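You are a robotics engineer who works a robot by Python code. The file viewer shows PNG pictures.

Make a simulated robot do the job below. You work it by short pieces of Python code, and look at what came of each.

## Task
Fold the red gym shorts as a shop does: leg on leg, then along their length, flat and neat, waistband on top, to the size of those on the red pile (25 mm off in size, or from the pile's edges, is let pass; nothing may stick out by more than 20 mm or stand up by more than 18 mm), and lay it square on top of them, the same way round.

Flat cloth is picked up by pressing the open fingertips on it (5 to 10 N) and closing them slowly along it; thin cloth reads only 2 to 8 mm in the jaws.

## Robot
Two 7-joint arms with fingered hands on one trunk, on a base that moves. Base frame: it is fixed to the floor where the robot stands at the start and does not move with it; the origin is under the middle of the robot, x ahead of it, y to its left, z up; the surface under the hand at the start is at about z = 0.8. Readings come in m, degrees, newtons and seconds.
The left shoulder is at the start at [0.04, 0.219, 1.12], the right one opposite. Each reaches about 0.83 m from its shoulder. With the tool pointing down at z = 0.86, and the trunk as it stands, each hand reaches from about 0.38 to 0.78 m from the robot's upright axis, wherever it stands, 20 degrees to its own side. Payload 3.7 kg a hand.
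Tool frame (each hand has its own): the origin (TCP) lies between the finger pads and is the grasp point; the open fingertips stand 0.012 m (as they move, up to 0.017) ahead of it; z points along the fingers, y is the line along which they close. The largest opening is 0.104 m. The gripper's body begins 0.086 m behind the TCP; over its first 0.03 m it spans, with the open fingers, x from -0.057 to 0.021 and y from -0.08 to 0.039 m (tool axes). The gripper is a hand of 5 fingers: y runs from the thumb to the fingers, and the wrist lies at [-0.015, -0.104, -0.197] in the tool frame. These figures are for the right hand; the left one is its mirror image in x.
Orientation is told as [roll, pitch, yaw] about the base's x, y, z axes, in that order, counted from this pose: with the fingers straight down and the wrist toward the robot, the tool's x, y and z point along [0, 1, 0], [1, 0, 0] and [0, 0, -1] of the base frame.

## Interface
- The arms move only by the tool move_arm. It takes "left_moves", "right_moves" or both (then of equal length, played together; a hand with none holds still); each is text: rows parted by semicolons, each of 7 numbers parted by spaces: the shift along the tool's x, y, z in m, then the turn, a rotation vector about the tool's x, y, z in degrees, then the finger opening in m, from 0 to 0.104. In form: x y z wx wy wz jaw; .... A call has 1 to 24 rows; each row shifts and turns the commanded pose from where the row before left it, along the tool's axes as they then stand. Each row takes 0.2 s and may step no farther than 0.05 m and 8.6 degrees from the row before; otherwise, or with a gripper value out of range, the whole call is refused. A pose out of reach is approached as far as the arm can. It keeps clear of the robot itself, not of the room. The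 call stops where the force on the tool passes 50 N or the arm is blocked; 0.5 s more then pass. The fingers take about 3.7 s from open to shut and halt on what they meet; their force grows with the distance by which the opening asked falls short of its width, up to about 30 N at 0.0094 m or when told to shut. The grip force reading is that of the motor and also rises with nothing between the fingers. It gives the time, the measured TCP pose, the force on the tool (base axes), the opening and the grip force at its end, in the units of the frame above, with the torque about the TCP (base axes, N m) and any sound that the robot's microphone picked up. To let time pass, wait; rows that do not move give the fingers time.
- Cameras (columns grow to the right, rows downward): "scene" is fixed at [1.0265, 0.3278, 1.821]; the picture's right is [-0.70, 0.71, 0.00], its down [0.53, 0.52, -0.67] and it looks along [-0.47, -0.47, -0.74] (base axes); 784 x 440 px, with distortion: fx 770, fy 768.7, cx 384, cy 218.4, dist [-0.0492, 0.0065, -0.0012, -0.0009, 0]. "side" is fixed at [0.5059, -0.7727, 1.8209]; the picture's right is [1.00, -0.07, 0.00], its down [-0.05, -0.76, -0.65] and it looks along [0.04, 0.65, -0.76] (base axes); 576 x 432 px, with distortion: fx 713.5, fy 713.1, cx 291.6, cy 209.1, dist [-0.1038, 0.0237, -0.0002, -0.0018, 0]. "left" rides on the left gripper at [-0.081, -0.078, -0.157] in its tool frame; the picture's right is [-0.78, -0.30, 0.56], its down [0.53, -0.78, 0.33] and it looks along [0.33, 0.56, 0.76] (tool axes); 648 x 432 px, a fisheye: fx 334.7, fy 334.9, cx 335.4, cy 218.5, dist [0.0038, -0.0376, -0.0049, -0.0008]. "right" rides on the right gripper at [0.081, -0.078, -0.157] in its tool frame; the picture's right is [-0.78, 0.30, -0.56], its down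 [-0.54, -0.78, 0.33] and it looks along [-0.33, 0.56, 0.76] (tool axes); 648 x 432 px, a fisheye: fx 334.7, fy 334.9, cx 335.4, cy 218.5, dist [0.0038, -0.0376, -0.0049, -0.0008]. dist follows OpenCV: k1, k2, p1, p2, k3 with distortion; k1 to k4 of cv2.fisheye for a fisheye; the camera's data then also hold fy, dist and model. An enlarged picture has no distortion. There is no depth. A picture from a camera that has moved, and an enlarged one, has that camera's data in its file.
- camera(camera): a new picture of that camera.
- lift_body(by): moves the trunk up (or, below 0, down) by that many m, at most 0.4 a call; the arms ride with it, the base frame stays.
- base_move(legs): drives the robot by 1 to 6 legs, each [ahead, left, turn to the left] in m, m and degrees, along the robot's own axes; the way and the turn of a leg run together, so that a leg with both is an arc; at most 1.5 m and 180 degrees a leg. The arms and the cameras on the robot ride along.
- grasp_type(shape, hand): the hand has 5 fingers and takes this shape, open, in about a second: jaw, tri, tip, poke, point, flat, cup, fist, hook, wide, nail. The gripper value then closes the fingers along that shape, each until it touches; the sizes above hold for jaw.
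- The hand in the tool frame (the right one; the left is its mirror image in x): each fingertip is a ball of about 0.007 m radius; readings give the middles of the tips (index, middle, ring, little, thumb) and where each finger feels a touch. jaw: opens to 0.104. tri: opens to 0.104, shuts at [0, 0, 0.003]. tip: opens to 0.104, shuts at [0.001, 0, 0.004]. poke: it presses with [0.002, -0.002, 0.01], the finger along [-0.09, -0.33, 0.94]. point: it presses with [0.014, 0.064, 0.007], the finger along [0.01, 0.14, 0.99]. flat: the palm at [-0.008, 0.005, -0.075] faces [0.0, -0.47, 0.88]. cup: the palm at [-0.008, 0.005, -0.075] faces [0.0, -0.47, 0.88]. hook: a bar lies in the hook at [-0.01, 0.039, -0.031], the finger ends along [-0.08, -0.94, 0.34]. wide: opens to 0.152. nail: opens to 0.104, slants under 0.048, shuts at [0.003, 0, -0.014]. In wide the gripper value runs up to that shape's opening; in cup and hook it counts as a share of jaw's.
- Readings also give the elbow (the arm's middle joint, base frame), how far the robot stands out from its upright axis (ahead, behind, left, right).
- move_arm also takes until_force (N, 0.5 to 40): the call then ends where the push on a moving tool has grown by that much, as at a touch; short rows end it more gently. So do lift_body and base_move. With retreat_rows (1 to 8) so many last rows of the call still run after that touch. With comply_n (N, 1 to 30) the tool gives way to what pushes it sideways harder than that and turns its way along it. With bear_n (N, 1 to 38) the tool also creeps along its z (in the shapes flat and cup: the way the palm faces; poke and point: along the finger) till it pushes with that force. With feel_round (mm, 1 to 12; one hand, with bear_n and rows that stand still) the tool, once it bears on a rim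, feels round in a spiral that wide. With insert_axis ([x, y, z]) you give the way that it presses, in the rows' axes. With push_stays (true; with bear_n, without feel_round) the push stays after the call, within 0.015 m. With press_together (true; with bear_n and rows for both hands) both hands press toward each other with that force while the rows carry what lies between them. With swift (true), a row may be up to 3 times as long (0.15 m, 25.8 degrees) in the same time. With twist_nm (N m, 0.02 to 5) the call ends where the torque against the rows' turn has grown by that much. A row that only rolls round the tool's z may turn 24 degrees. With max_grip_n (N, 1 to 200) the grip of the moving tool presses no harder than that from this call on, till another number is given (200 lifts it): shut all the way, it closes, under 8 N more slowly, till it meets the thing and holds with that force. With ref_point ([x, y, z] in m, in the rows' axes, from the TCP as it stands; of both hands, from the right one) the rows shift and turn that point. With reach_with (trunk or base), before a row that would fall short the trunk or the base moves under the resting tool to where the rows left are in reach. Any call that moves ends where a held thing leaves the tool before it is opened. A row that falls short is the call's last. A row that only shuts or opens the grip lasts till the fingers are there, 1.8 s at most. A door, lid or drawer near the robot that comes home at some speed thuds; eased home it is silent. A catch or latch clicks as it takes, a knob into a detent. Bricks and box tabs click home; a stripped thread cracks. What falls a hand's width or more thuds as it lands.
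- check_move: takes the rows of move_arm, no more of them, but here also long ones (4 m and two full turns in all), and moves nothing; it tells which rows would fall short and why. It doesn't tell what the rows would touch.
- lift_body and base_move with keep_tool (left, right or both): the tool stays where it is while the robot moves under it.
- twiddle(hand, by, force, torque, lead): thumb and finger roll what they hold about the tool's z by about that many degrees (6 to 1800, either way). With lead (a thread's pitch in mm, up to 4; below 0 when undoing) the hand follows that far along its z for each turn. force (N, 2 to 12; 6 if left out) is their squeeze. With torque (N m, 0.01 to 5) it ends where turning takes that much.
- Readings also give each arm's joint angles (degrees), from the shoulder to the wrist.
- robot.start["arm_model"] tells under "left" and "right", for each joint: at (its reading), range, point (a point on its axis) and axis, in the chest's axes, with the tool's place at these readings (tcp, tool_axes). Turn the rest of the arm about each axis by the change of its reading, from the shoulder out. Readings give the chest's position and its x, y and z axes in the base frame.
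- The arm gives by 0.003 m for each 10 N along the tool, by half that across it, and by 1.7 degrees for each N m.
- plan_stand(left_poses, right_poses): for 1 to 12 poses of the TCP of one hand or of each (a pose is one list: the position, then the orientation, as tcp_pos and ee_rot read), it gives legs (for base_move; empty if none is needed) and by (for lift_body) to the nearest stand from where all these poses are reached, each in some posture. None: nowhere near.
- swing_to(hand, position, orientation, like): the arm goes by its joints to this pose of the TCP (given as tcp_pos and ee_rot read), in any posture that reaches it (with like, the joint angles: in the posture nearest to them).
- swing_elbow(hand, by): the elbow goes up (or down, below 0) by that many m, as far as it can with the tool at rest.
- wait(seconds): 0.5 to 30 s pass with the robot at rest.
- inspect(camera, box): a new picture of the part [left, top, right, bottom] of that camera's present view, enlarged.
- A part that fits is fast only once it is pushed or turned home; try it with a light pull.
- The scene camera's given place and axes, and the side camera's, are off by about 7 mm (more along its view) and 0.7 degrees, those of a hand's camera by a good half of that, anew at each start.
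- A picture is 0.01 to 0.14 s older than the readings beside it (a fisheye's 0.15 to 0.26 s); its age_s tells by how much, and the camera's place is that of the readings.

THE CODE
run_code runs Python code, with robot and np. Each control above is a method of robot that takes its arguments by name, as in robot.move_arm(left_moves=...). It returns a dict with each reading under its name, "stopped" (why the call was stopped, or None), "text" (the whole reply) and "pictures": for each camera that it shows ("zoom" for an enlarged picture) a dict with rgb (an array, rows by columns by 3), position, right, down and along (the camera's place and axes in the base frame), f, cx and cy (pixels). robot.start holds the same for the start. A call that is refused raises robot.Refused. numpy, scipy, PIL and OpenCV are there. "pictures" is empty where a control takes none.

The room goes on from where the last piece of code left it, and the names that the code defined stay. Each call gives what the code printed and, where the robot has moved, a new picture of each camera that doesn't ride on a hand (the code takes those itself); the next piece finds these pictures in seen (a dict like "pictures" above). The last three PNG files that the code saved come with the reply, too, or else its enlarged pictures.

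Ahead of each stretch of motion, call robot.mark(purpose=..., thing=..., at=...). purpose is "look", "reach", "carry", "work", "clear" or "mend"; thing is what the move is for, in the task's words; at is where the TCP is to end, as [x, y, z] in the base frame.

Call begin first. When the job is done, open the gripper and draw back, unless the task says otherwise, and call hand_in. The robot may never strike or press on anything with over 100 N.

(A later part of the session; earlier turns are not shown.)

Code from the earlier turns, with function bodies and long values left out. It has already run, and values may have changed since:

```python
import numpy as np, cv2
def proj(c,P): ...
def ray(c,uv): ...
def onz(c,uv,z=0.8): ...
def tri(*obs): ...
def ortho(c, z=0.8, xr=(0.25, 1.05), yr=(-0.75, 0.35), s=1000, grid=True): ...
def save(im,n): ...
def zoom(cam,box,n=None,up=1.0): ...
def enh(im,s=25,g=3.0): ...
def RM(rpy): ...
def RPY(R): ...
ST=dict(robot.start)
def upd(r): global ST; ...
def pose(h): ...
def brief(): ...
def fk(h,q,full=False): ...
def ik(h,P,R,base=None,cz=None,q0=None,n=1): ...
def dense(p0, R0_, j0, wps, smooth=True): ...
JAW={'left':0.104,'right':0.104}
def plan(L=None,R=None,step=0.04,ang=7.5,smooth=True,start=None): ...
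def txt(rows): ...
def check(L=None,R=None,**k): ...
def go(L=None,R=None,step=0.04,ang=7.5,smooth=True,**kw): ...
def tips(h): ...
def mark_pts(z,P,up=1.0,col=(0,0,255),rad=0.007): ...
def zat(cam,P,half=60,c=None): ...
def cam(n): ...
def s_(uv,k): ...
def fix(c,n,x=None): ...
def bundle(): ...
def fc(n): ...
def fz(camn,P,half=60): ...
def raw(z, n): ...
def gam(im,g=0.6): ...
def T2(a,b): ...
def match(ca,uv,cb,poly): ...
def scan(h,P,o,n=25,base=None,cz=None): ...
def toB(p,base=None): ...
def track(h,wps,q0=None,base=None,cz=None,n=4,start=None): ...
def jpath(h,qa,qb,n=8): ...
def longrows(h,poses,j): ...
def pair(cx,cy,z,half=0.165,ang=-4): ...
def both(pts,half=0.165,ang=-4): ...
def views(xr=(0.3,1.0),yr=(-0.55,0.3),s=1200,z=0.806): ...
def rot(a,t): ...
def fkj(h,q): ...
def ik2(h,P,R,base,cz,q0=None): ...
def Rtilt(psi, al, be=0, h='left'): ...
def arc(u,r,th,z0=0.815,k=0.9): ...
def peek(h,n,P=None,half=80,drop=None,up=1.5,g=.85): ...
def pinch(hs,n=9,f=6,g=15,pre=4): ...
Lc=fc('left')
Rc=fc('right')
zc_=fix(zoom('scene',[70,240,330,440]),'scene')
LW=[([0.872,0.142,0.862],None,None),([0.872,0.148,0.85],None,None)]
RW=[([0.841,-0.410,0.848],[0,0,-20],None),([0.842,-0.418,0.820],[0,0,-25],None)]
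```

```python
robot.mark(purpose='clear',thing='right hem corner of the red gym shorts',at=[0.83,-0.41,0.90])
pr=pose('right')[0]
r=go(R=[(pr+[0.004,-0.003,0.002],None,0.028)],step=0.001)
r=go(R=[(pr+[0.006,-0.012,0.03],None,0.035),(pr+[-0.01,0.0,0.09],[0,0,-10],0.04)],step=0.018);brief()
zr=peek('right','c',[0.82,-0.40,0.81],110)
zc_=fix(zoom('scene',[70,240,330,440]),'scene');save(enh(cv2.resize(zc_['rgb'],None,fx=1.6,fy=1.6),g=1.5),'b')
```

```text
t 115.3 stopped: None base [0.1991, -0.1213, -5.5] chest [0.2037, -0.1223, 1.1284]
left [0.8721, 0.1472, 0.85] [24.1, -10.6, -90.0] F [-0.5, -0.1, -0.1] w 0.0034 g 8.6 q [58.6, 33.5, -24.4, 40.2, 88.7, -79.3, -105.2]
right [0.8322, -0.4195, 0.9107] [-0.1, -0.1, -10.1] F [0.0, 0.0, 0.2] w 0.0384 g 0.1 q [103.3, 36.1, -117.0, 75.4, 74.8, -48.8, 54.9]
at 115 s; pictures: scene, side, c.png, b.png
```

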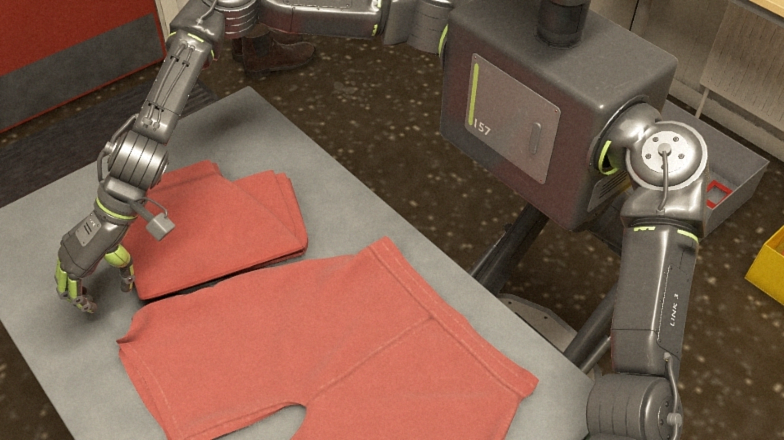

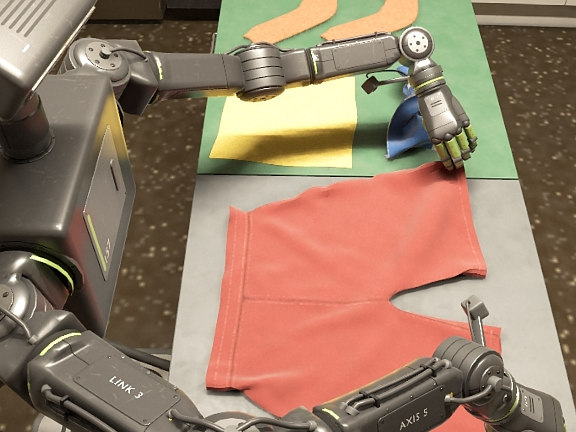

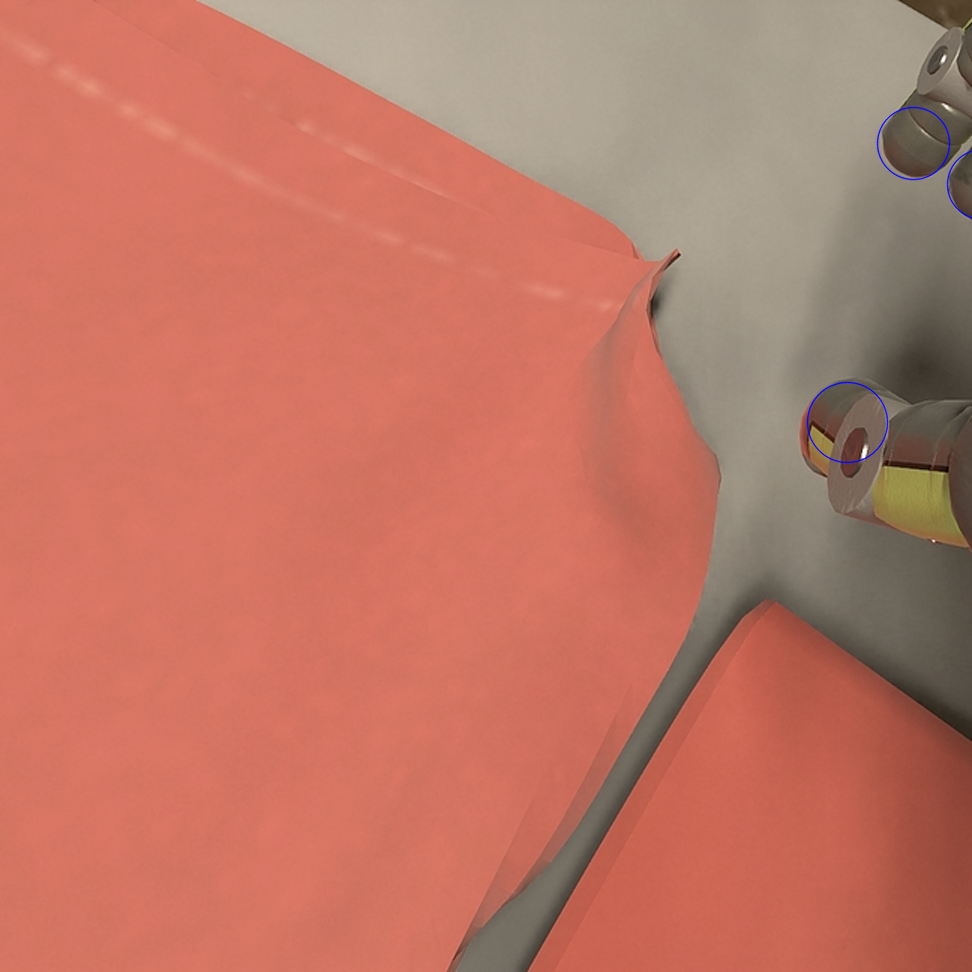

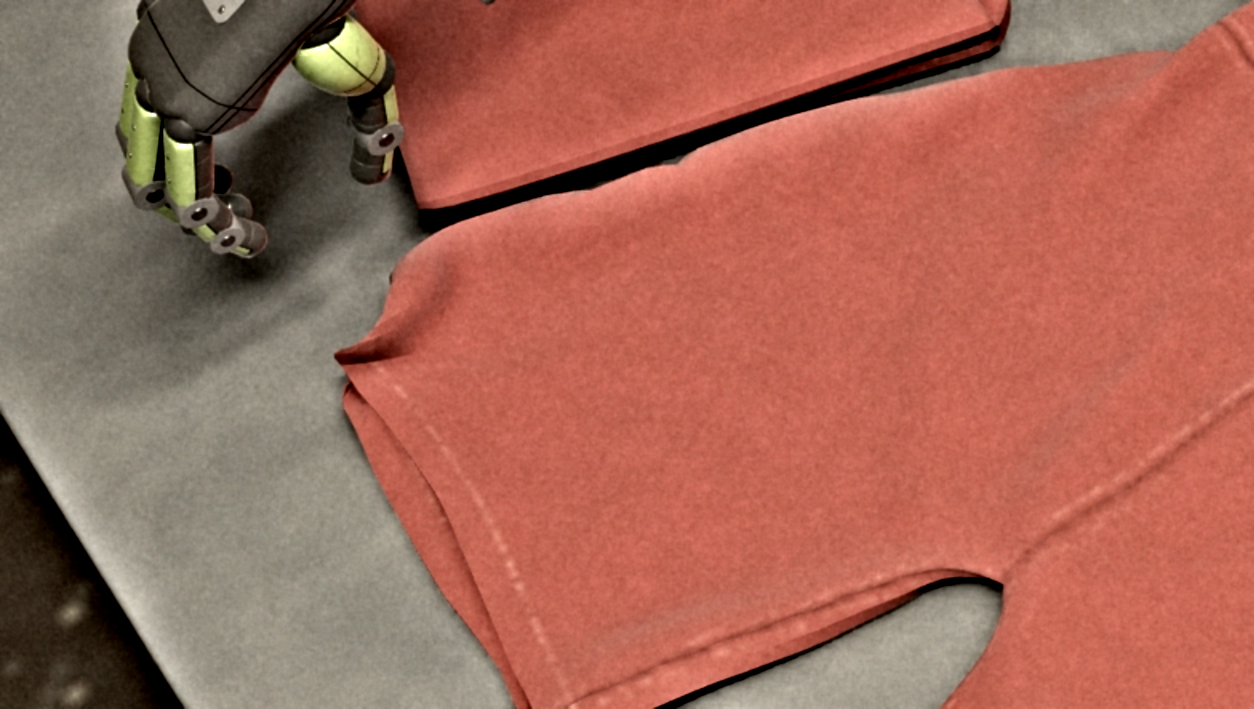

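```python
A=np.radians(-6.9);O=np.array([0.432,-0.095,0.0]);eu=np.array([np.cos(A),np.sin(A),0]);ev=np.array([-np.sin(A),np.cos(A),0])
def UV(u,v,z): return O+eu*u+ev*v+[0,0,z]
def toUV(P): d=np.array(P)[:2]-O[:2];return np.array([d@eu[:2],d@ev[:2]]).round(3)
print(toUV(pose('left')[0]))
ths=[8,20,45,70,90,110,135,160,176]
ql=ST['left_joint angles'];qr=ST['right_joint angles']
for base in[(0.16,-0.04,-5.5),(0.17,-0.05,-5.5),(0.16,-0.32,-15),(0.16,-0.34,-15),(0.15,-0.33,-20),(0.17,-0.36,-12)]:
  for cz in(1.13,):
    a1=[ik2('left',arc(0.408,0.29,t),Rtilt(-90+15*t/180,24,10),base,cz,ql)[0] for t in ths]
    a2=[ik2('right',arc(0.04,0.175,t),Rtilt(83,0,0,'right'),base,cz,q0=qr) for t in ths]
    print(base,cz,'leg',round(np.hypot(base[0]-.407,base[1]-.142),3),'\n  far',[int(x) for x in a1],'near',[int(x[0]) for x in a2],[round(float(x[2]),2) for x in a2],a2[0][1],a2[4][1],a2[-1][1])
check(R=[([0.68,-0.28,0.94],[0,0,35],None),([0.53,-0.04,0.90],[0,0,83],None)])
```

```text
[0.408 0.293]
(0.16, -0.04, -5.5) 1.13 leg 0.307 
  far [0, 0, 0, 0, 0, 0, 36, 83, 104] near [0, 0, 0, 0, 0, 0, 0, 0, 0] [0.1, 0.1, 0.1, 0.09, 0.09, 0.09, 0.12, 0.15, 0.16] [ 101.    2. -119.  105.   78.  -24.   23.] [ 114.   42. -108.  128.  109.  -41.  -10.] [ 100.   72. -126.  125.  110.  -40.  -54.]
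(0.17, -0.05, -5.5) 1.13 leg 0.305 
  far [0, 0, 0, 0, 0, 0, 25, 72, 93] near [0, 0, 0, 0, 0, 0, 0, 0, 0] [0.09, 0.09, 0.09, 0.08, 0.08, 0.08, 0.11, 0.14, 0.14] [ 101.    1. -119.  106.   75.  -24.   28.] [ 115.   40. -108.  130.  107.  -40.   -6.] [ 102.   72. -128.  127.  107.  -38.  -51.]
(0.16, -0.32, -15) 1.13 leg 0.524 
  far [54, 41, 9, 0, 0, 0, 0, 0, 0] near [205, 188, 145, 75, 0, 0, 0, 0, 0] [0.12, 0.13, 0.12, 0.1, 0.07, 0.04, 0.05, 0.06, 0.06] [ 66. -19. -99.  70.  64. -44.  15.] [106. -19. -95.  86. 101. -44.   7.] [ 100.    4. -121.  114.   73.  -22.   21.]
(0.16, -0.34, -15) 1.13 leg 0.542 
  far [62, 49, 15, 0, 0, 0, 0, 0, 0] near [226, 219, 174, 101, 13, 0, 0, 0, 0] [0.12, 0.13, 0.14, 0.11, 0.07, 0.04, 0.05, 0.05, 0.05] [  66.  -19. -100.   69.   64.  -43.   16.] [ 98. -19. -90.  86.  92. -48.  10.] [ 101.    0. -121.  112.   72.  -21.   25.]
(0.15, -0.33, -20) 1.13 leg 0.537 
  far [58, 45, 11, 0, 0, 0, 0, 0, 0] near [245, 219, 185, 121, 47, 0, 0, 0, 0] [0.1, 0.11, 0.12, 0.11, 0.08, 0.04, 0.05, 0.06, 0.06] [  63.  -19. -101.   71.   65.  -44.   14.] [108. -19. -98.  85. 104. -37.   7.] [ 103.   -4. -122.  107.   88.  -18.    8.]
(0.17, -0.36, -12) 1.13 leg 0.555 
  far [68, 56, 21, 0, 0, 0, 0, 0, 0] near [231, 213, 178, 106, 16, 0, 0, 0, 0] [0.13, 0.13, 0.14, 0.12, 0.07, 0.04, 0.04, 0.04, 0.04] [ 49. -19. -79.  68.  45. -57.   5.] [ 98. -19. -90.  87.  89. -48.  14.] [  99.    0. -119.  113.   64.  -25.   34.]
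14 rows: every row is in reach
right fingertips at the last pose, as now bent (base frame): [[0.529, -0.011, 0.898], [0.545, -0.013, 0.898], [0.561, -0.015, 0.902], [0.576, -0.015, 0.914], [0.528, -0.067, 0.898]]
at 115 s; pictures: scene, side
```

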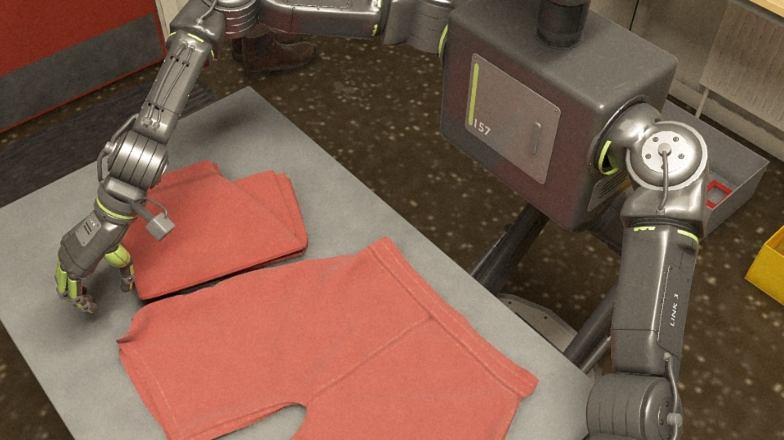

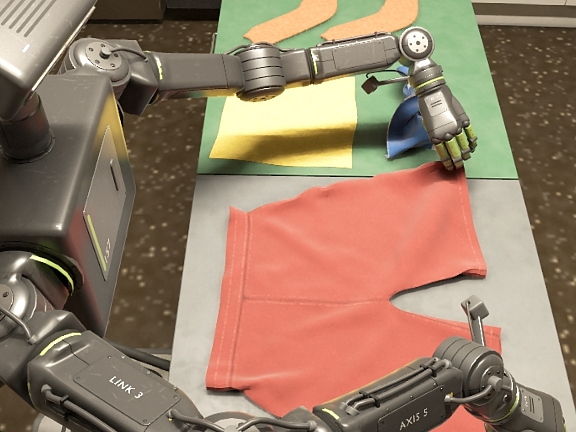

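```python
GW=UV(0.04,0.168,0.812)
robot.mark(purpose='reach',thing='left waist edge of the red gym shorts',at=GW.round(3).tolist())
r=go(R=[([0.68,-0.28,0.94],[0,0,35],None),([0.535,-0.03,0.90],[0,0,83],0.04)],step=0.04,ang=7)
def leg_to(x,y,hd):
    b=ST['robot x, y, heading'];t=np.radians(b[2]);d=np.array([x-b[0],y-b[1]]);dt=np.radians(hd-b[2])
    loc=np.array([d[0]*np.cos(t)+d[1]*np.sin(t),-d[0]*np.sin(t)+d[1]*np.cos(t)])
    return loc,np.degrees(dt)
loc,dt=leg_to(0.165,-0.045,-5.5)
r=upd(robot.base_move(legs=[[float(loc[0]),float(loc[1]),0.0]],keep_tool='left'));brief()
zr=peek('right','a',GW,100)
zs=fix(zoom('side',[190,170,330,280]),'side');save(mark_pts(zs,np.r_[tips('right'),[GW]],1.8),'b')
```

```text
t 121.0 stopped: None base [0.1684, -0.0452, -5.1] chest [0.1686, -0.045, 1.1291]
left [0.8725, 0.1475, 0.8493] [24.0, -10.7, -90.0] F [-0.6, 0.0, 0.0] w 0.0034 g 8.3 q [65.7, 22.9, -27.0, 29.0, 84.2, -74.1, -105.7]
right [0.5016, 0.0476, 0.9017] [-0.1, -0.2, 82.9] F [-0.2, 0.0, 0.0] w 0.0384 g 0.0 q [101.5, 11.5, -107.0, 111.2, 85.8, -35.9, 15.1]
at 121 s; pictures: scene, side, a.png, b.png
```

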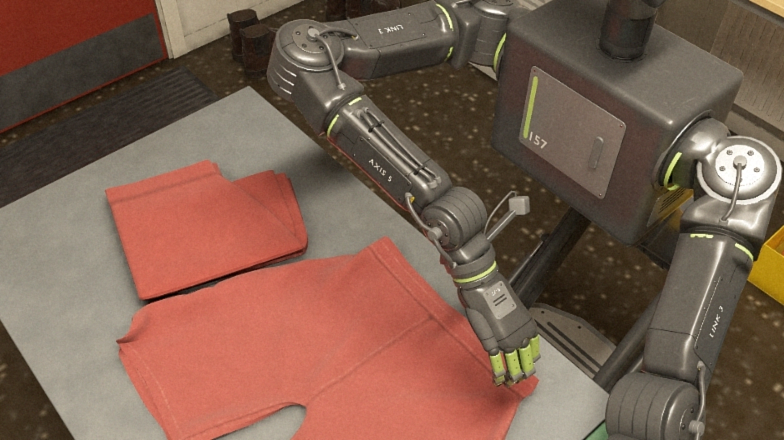

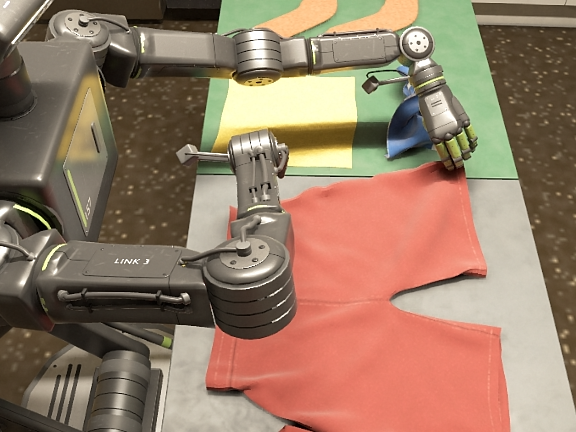

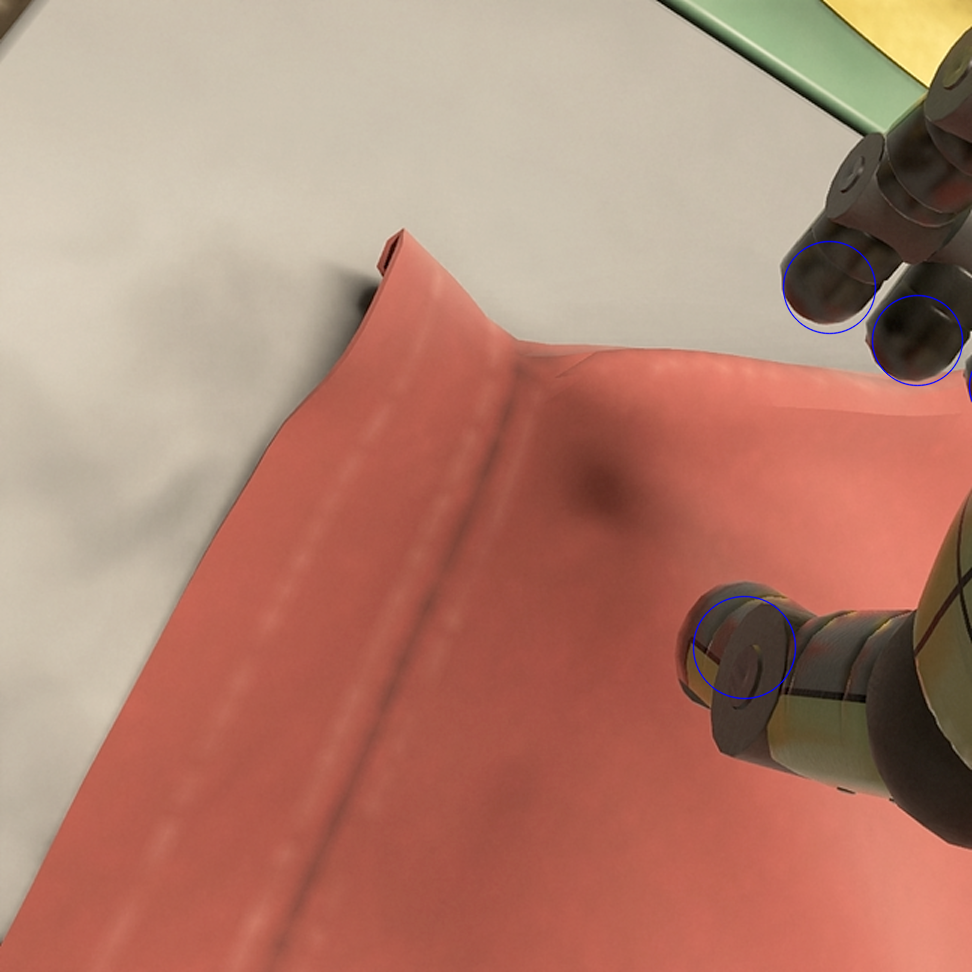

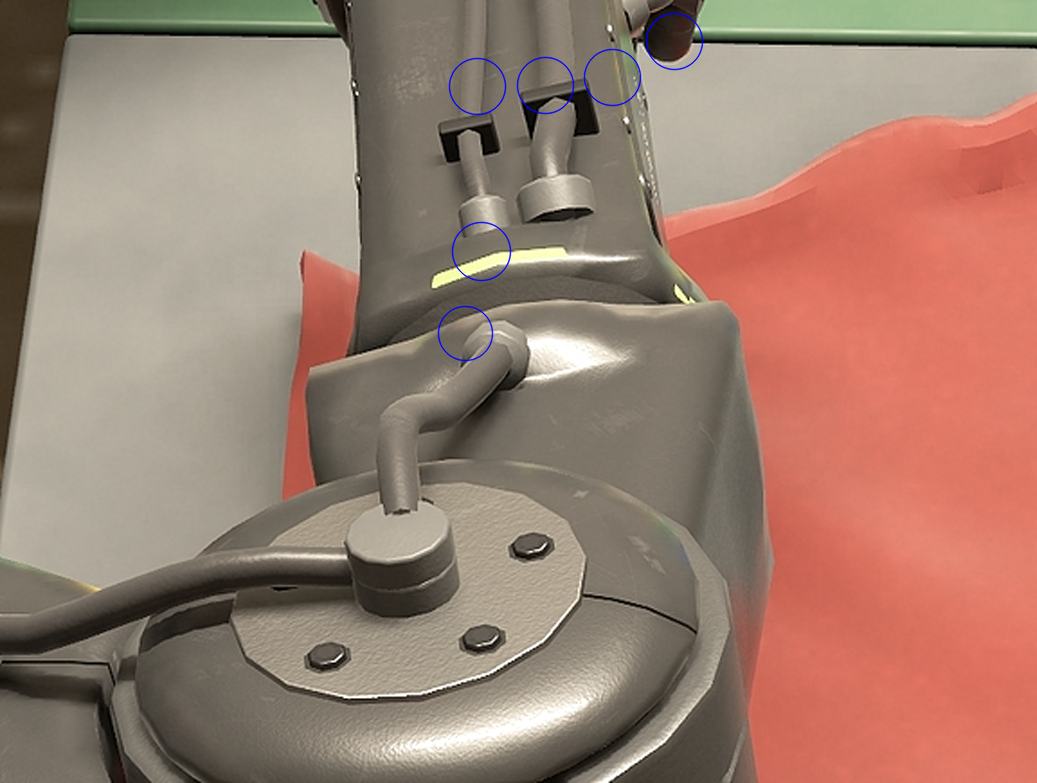

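```python
print('tip',tri((zr,s_((403,230),1.5)),(zs,s_((304,251),1.8))))
for uv in[(517,340),(600,347),(700,352),(880,378),(285,422),(430,605)]:
    P=onz(zr,s_(uv,1.5),0.807);print(uv,P.round(3),toUV(P))
```

```text
tip (array([0.4512, 0.089 , 0.822 ]), array([0.0002, 0.0002]))
(517, 340) [0.482 0.085 0.807] [0.028 0.184]
(600, 347) [0.499 0.09  0.807] [0.045 0.192]
(700, 352) [0.521 0.099 0.807] [0.065 0.203]
(880, 378) [0.567 0.112 0.807] [0.109 0.222]
(285, 422) [0.448 0.053 0.807] [-0.002  0.149]
(430, 605) [0.483 0.031 0.807] [0.036 0.132]
at 121 s; pictures: none, as the robot has not moved
```

```python
GW=UV(0.031,0.181,0.816)
r=go(R=[(GW+[0,0,0.025],None,0.04),(GW,None,0.04)],step=0.018)
def pinch2(sh,n=9,f=6,g=15,pre=3):
    # sh: {hand: shift along the tool's y during the closing}
    kw={}
    for h,s in sh.items():
        js=np.linspace(JAW[h],0,n+1)[1:]
        kw[h+'_moves']=txt([[0,0,0,0,0,0,JAW[h]]]*pre+[[0,s/n,0,0,0,0,j] for j in js]+[[0]*7]*2);JAW[h]=0.0
    return upd(robot.move_arm(bear_n=f,max_grip_n=g,**kw))
r=pinch2({'right':-0.014},g=16);brief();print(ST['right_fingertips'])
zr=peek('right','a',None,80)
zc_=fz('scene',GW,50);save(cv2.resize(zc_['rgb'],None,fx=1.4,fy=1.4),'b')
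```

```text
t 125.8 stopped: None base [0.1685, -0.0454, -5.1] chest [0.1689, -0.0456, 1.1277]
left [0.873, 0.1473, 0.8495] [24.1, -10.7, -90.0] F [-0.6, -0.1, 0.0] w 0.0034 g 8.2 q [65.8, 22.9, -27.0, 29.2, 84.2, -74.2, -105.5]
right [0.4832, 0.068, 0.8097] [-0.2, -0.7, 83.1] F [0.7, 1.6, 6.7] w 0.0126 g 16.2 q [90.4, 5.7, -113.8, 107.7, 64.5, -31.9, 27.6]
[[0.006, 0.014, 0.0034], [-0.011, 0.0122, 0.0037], [-0.0281, 0.0088, 0.0004], [-0.0428, 0.0096, -0.0123], [0.0023, -0.0024, -0.0012]]
at 126 s; pictures: scene, side, a.png, b.png
```

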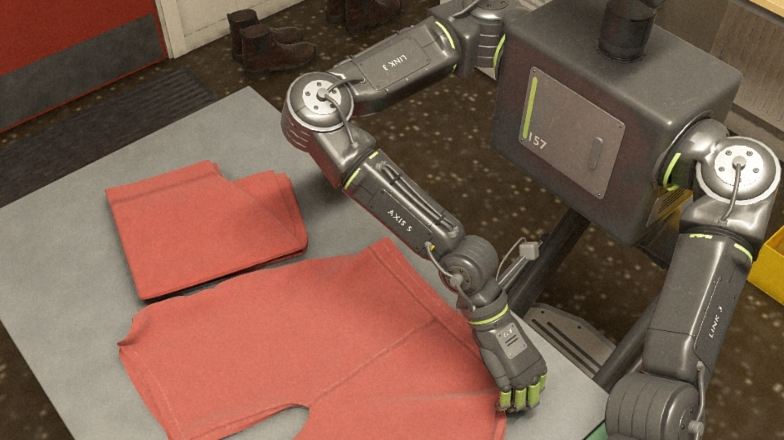

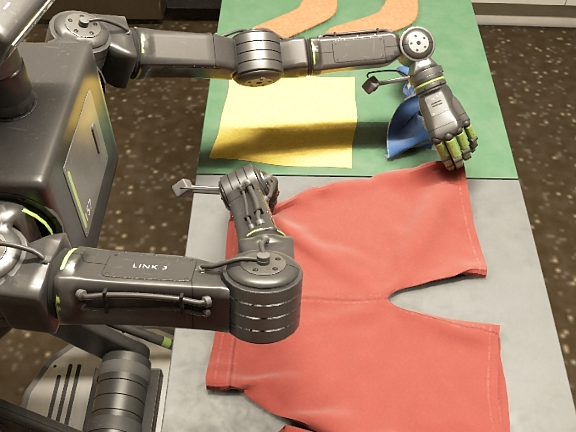

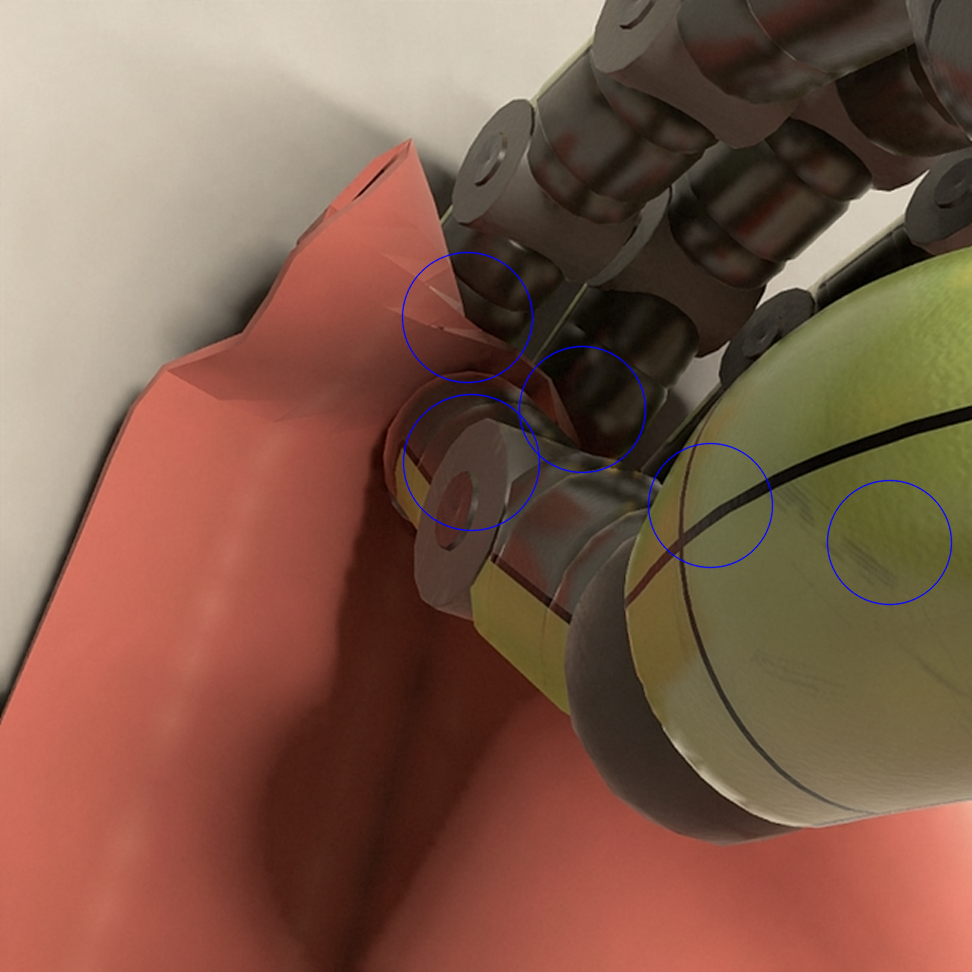

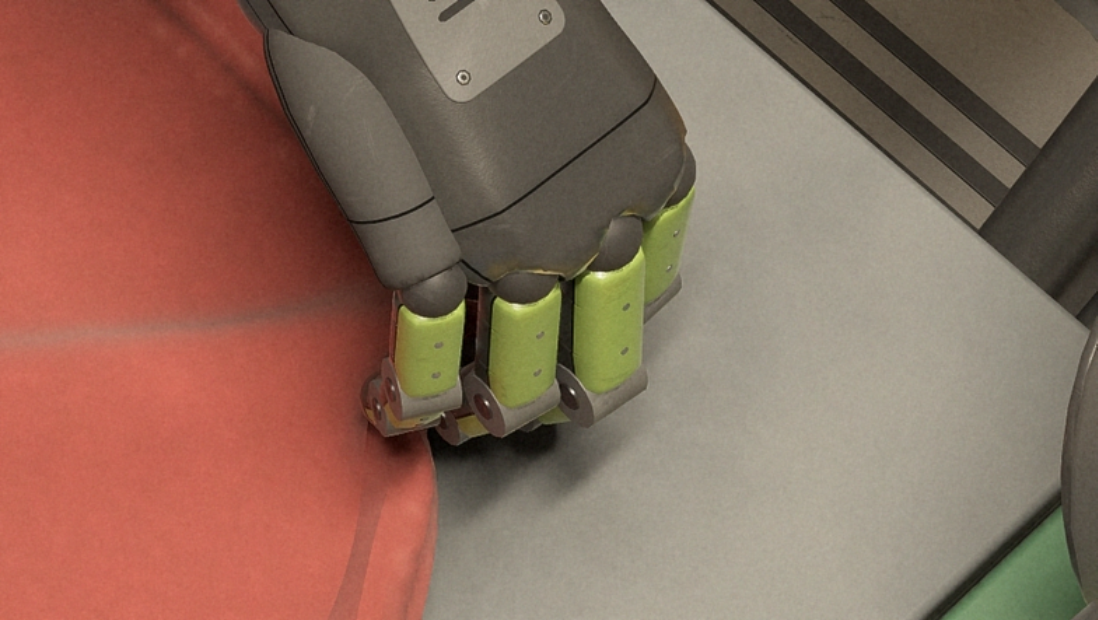

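```python
def arc(u,r,th,z0=0.808,k=0.9): t=np.radians(th);return UV(u,r*np.cos(t),z0+k*r*np.sin(t))
uN=toUV(pose('right')[0])[0];print(toUV(pose('right')[0]))
robot.mark(purpose='work',thing='red gym shorts (fold leg on leg)',at=UV(0.408,-0.28,0.83).round(3).tolist())
ths=[18,35,55,75,100]
LW=[(arc(0.408,0.293,t),Rtilt(-90+8*t/100,24,12-10*t/100),None) for t in ths]
RW=[(arc(uN,0.170,t),[0,0,83],None) for t in ths]
rc=check(L=LW,R=RW)
if 'every row' in rc['text']:
    r=go(L=LW,R=RW,step=0.025,ang=5);brief()
    Lc=fc('left');Rc=fc('right');save(gam(np.hstack([Lc['rgb'],Rc['rgb']]),.85),'c')
```

```text
[0.031 0.168]
12 rows: every row is in reach
left fingertips at the last pose, as now bent (base frame): [[0.828, -0.206, 1.061], [0.843, -0.203, 1.068], [0.855, -0.196, 1.078], [0.865, -0.196, 1.096], [0.83, -0.19, 1.065]]
right fingertips at the last pose, as now bent (base frame): [[0.454, -0.114, 0.952], [0.471, -0.118, 0.953], [0.487, -0.124, 0.955], [0.502, -0.124, 0.968], [0.456, -0.131, 0.957]]
t 130.0 stopped: None base [0.1685, -0.0454, -5.1] chest [0.1687, -0.0483, 1.127]
left [0.8309, -0.1961, 1.0673] [23.8, -1.8, -82.7] F [-1.0, 0.6, -0.5] w 0.0028 g 8.0 q [94.5, -8.3, -58.3, 31.4, 75.4, -66.0, -49.3]
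right [0.4581, -0.1291, 0.9567] [0.2, 0.4, 82.9] F [0.3, 0.0, -0.4] w 0.0028 g 16.1 q [109.7, 48.5, -105.0, 134.2, 103.3, -44.6, -6.7]
at 130 s; pictures: scene, side, c.png
```

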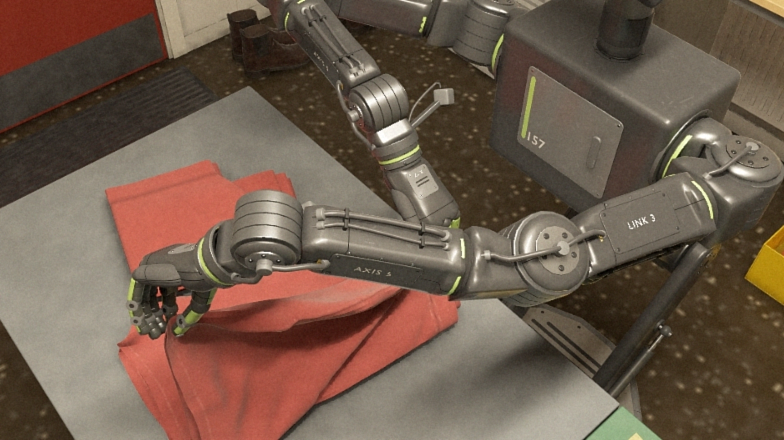

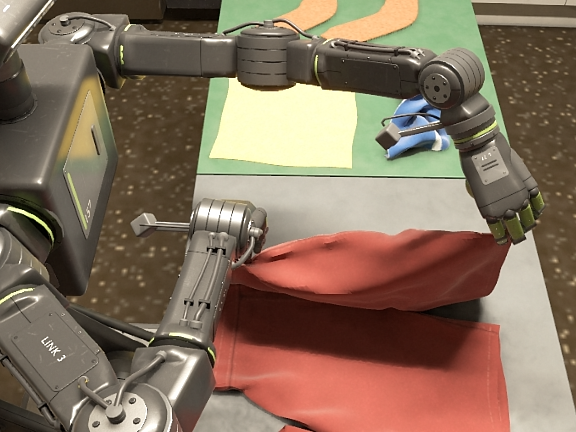

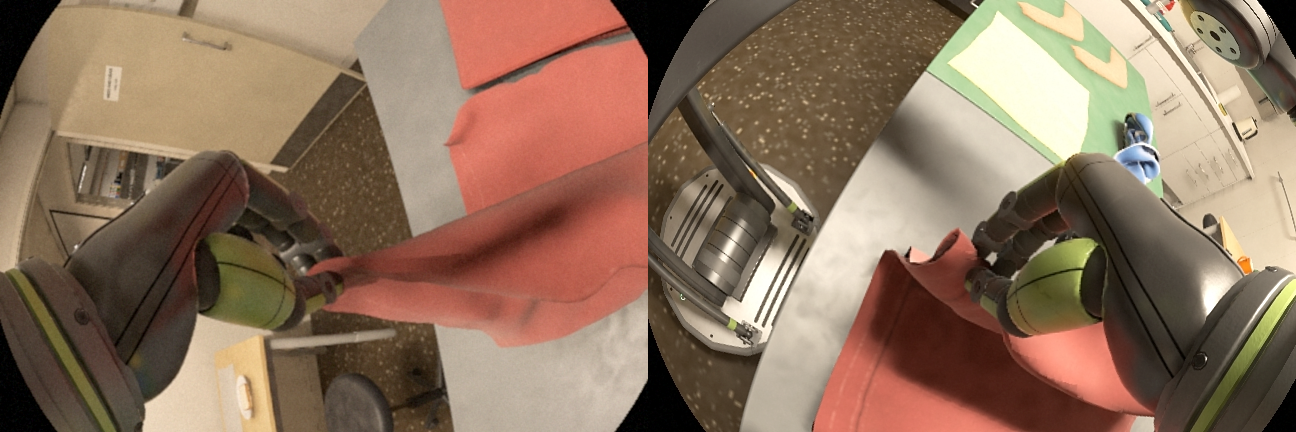

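```python
ql=ST['left_joint angles'];qr=ST['right_joint angles']
ths=[100,120,140,160,176]
for base in[(0.15,-0.31,-12),(0.15,-0.28,-12),(0.14,-0.28,-15),(0.16,-0.26,-10),(0.16,-0.28,-5),(0.15,-0.32,-5)]:
    a1=[ik2('left',arc(0.408,0.29,t),Rtilt(-82,24,2),base,1.128,ql) for t in ths]
    a2=[ik2('right',arc(0.031,0.17,t),Rtilt(83,0,0,'right'),base,1.128,q0=qr) for t in ths]
    print(base,'far',[int(x[0]) for x in a1],a1[-1][1],'near',[int(x[0]) for x in a2],[round(float(x[2]),2) for x in a2],a2[0][1],a2[-1][1])
```

```text
(0.15, -0.31, -12) far [0, 0, 0, 0, 0] [ 66.  13. -66.  58.  64. -47. -40.] near [0, 0, 0, 0, 0] [0.05, 0.06, 0.06, 0.06, 0.06] [107. -10. -99.  96.  98. -41.  12.] [  93.   11. -116.  116.   69.  -30.   20.]
(0.15, -0.28, -12) far [0, 0, 0, 0, 0] [ 67.   8. -67.  52.  64. -46. -40.] near [0, 0, 0, 0, 0] [0.06, 0.06, 0.07, 0.07, 0.07] [107.  -5. -99. 101.  98. -40.  12.] [  93.   17. -116.  118.   71.  -30.   14.]
(0.14, -0.28, -15) far [0, 0, 0, 0, 0] [ 67.  11. -66.  54.  64. -46. -40.] near [0, 0, 0, 0, 0] [0.06, 0.07, 0.07, 0.08, 0.08] [106.  -7. -98.  97. 101. -41.   6.] [  92.   14. -115.  114.   78.  -30.    6.]
(0.16, -0.26, -10) far [0, 0, 0, 0, 0] [ 68.   2. -68.  48.  63. -46. -40.] near [0, 0, 0, 0, 0] [0.06, 0.06, 0.06, 0.06, 0.06] [ 109.    1. -101.  108.   95.  -39.   17.] [  92.   24. -117.  123.   67.  -31.   16.]
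(0.16, -0.28, -5) far [0, 0, 0, 0, 0] [ 69.  -4. -67.  42.  66. -45. -47.] near [0, 0, 0, 0, 0] [0.06, 0.06, 0.06, 0.06, 0.06] [ 110.    2. -102.  109.   92.  -38.   23.] [  91.   25. -116.  125.   59.  -34.   25.]
(0.15, -0.32, -5) far [0, 0, 0, 0, 0] [ 68.   2. -66.  47.  68. -47. -50.] near [0, 0, 0, 0, 0] [0.07, 0.07, 0.06, 0.06, 0.06] [ 108.   -5. -101.  100.   95.  -40.   20.] [  91.   17. -115.  120.   61.  -34.   28.]
at 130 s; pictures: none, as the robot has not moved
```

```python
loc,dt=leg_to(0.145,-0.275,-14);print(loc,dt)
r=upd(robot.base_move(legs=[[float(loc[0]),float(loc[1]),float(dt)]],keep_tool='both'));brief()
ths=[120,140,160]
LW=[(arc(0.408,0.291,t),Rtilt(-82,24,2),None) for t in ths]
RW=[(arc(uN,0.168,t),[0,0,83],None) for t in ths]
rc=check(L=LW,R=RW)
if 'every row' in rc['text'] and not r['stopped']:
    r=go(L=LW,R=RW,step=0.022,ang=5);brief()
    Lc=fc('left');Rc=fc('right');save(gam(np.hstack([Lc['rgb'],Rc['rgb']]),.85),'c');views()
```

```text
[-0.00299683 -0.23078004] -8.9
t 136.9 stopped: None base [0.1233, -0.2708, -13.9] chest [0.1287, -0.2709, 1.1298]
left [0.8304, -0.193, 1.0668] [23.8, -1.5, -83.0] F [-0.5, 0.5, -0.5] w 0.0018 g 8.4 q [84.3, 34.6, -49.3, 61.2, 81.7, -77.9, -56.0]
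right [0.4586, -0.1268, 0.956] [0.3, 0.5, 82.9] F [0.6, 0.3, -0.6] w 0.0028 g 16.0 q [105.0, -5.8, -98.5, 96.5, 101.6, -42.1, 4.3]
8 rows: every row is in reach
left fingertips at the last pose, as now bent (base frame): [[0.802, -0.427, 0.891], [0.817, -0.423, 0.898], [0.829, -0.416, 0.908], [0.839, -0.416, 0.926], [0.803, -0.412, 0.895]]
right fingertips at the last pose, as now bent (base frame): [[0.438, -0.244, 0.855], [0.455, -0.252, 0.857], [0.472, -0.257, 0.859], [0.487, -0.257, 0.872], [0.442, -0.258, 0.86]]
t 140.3 stopped: None base [0.1233, -0.2707, -13.9] chest [0.1284, -0.2735, 1.1302]
left [0.8043, -0.4171, 0.8972] [23.9, -1.8, -82.9] F [-0.7, 0.4, -0.1] w 0.0018 g 7.8 q [71.7, 9.8, -58.6, 53.1, 63.6, -55.5, -42.7]
right [0.4438, -0.2566, 0.8598] [0.2, 0.0, 82.9] F [0.3, 0.2, 0.0] w 0.0028 g 16.2 q [93.2, 16.4, -107.5, 114.3, 84.8, -36.7, 1.8]
at 141 s; pictures: scene, side, c.png, a.png, b.png
```

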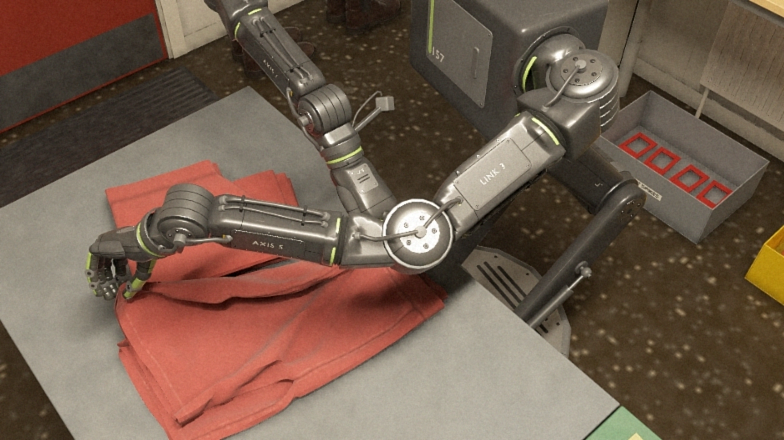

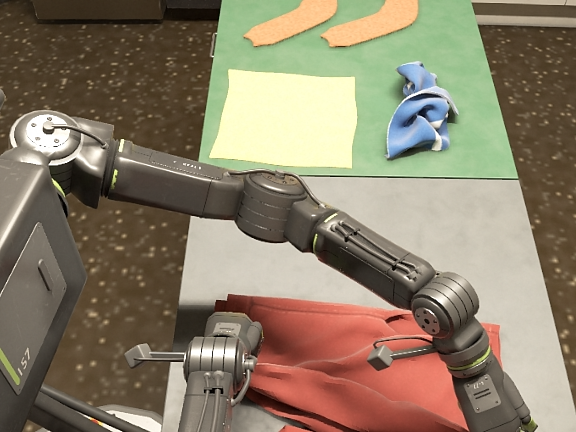

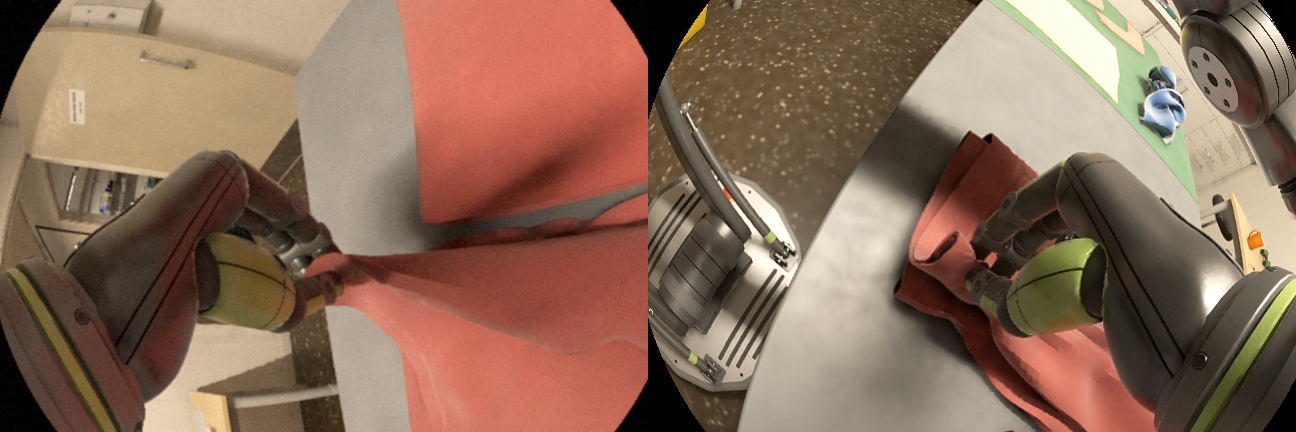

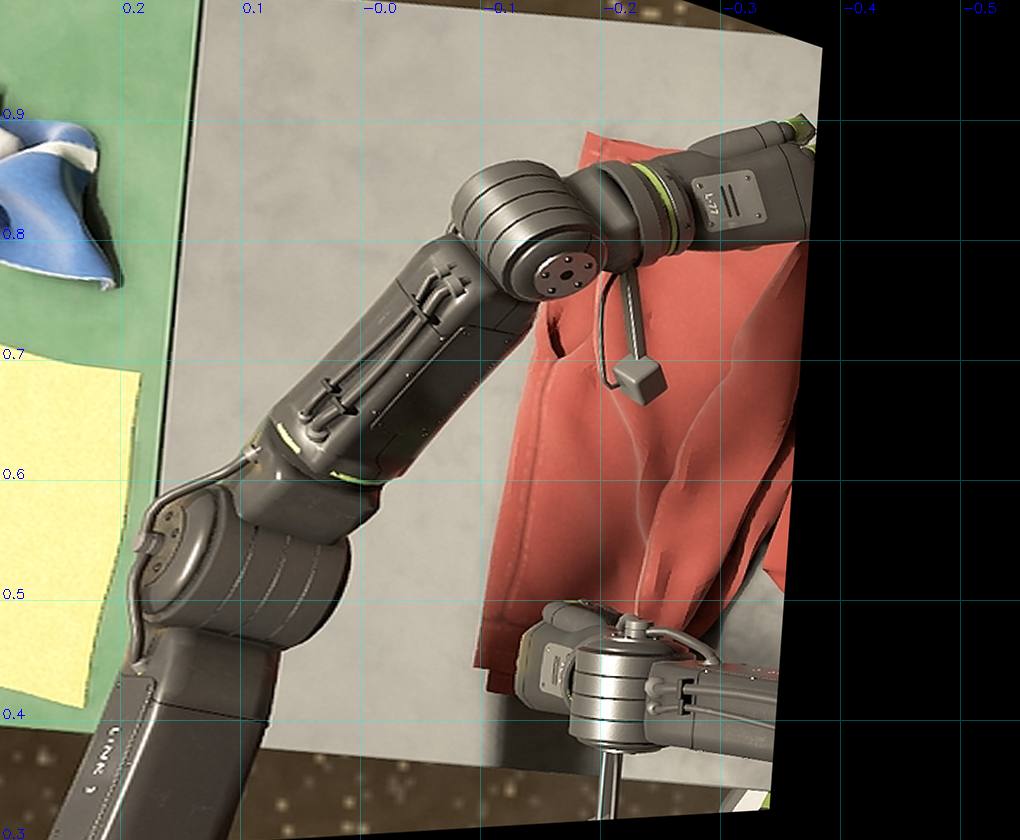

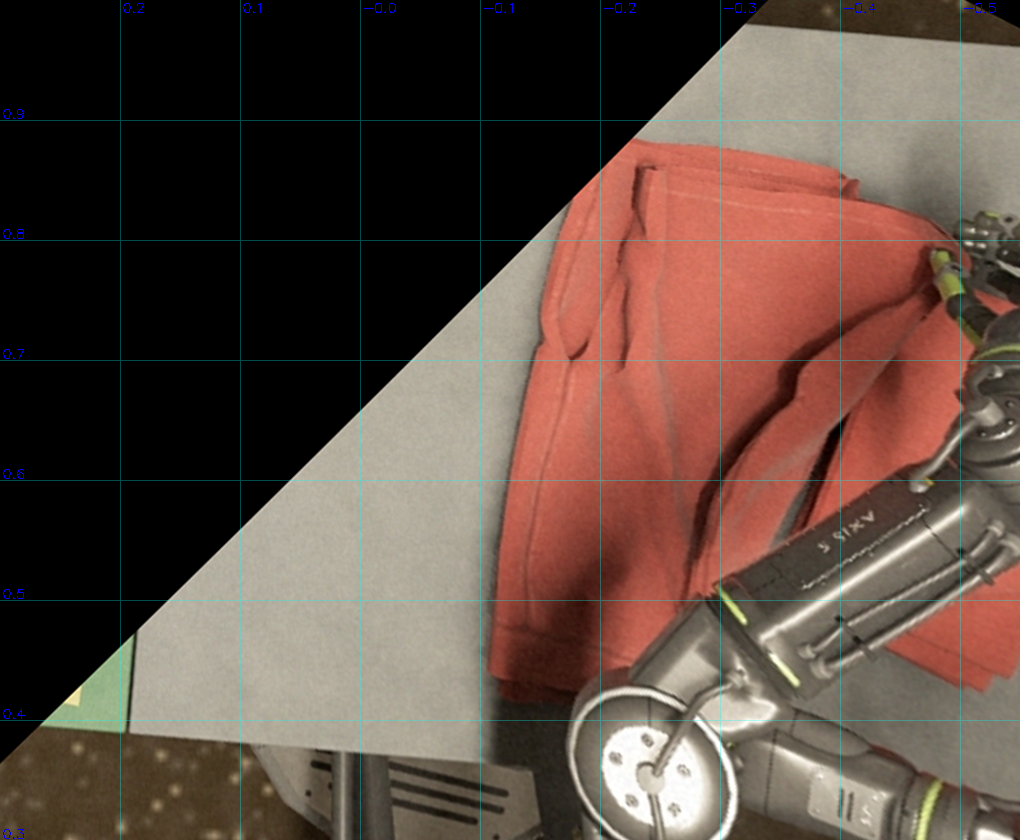

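```python
zc_=fix(zoom('scene',[90,220,460,440]),'scene');save(enh(cv2.resize(zc_['rgb'],None,fx=1.8,fy=1.8),g=1.2),'a')
zs=fix(zoom('side',[200,280,520,432]),'side');save(enh(cv2.resize(zs['rgb'],None,fx=2.4,fy=2.4),g=1.2),'b')
zl=fz('left',[0.72,-0.34,0.85],150);save(gam(cv2.resize(zl['rgb'],None,fx=1.5,fy=1.5),.9),'c')
```

```text
at 141 s; pictures: a.png, b.png, c.png
```

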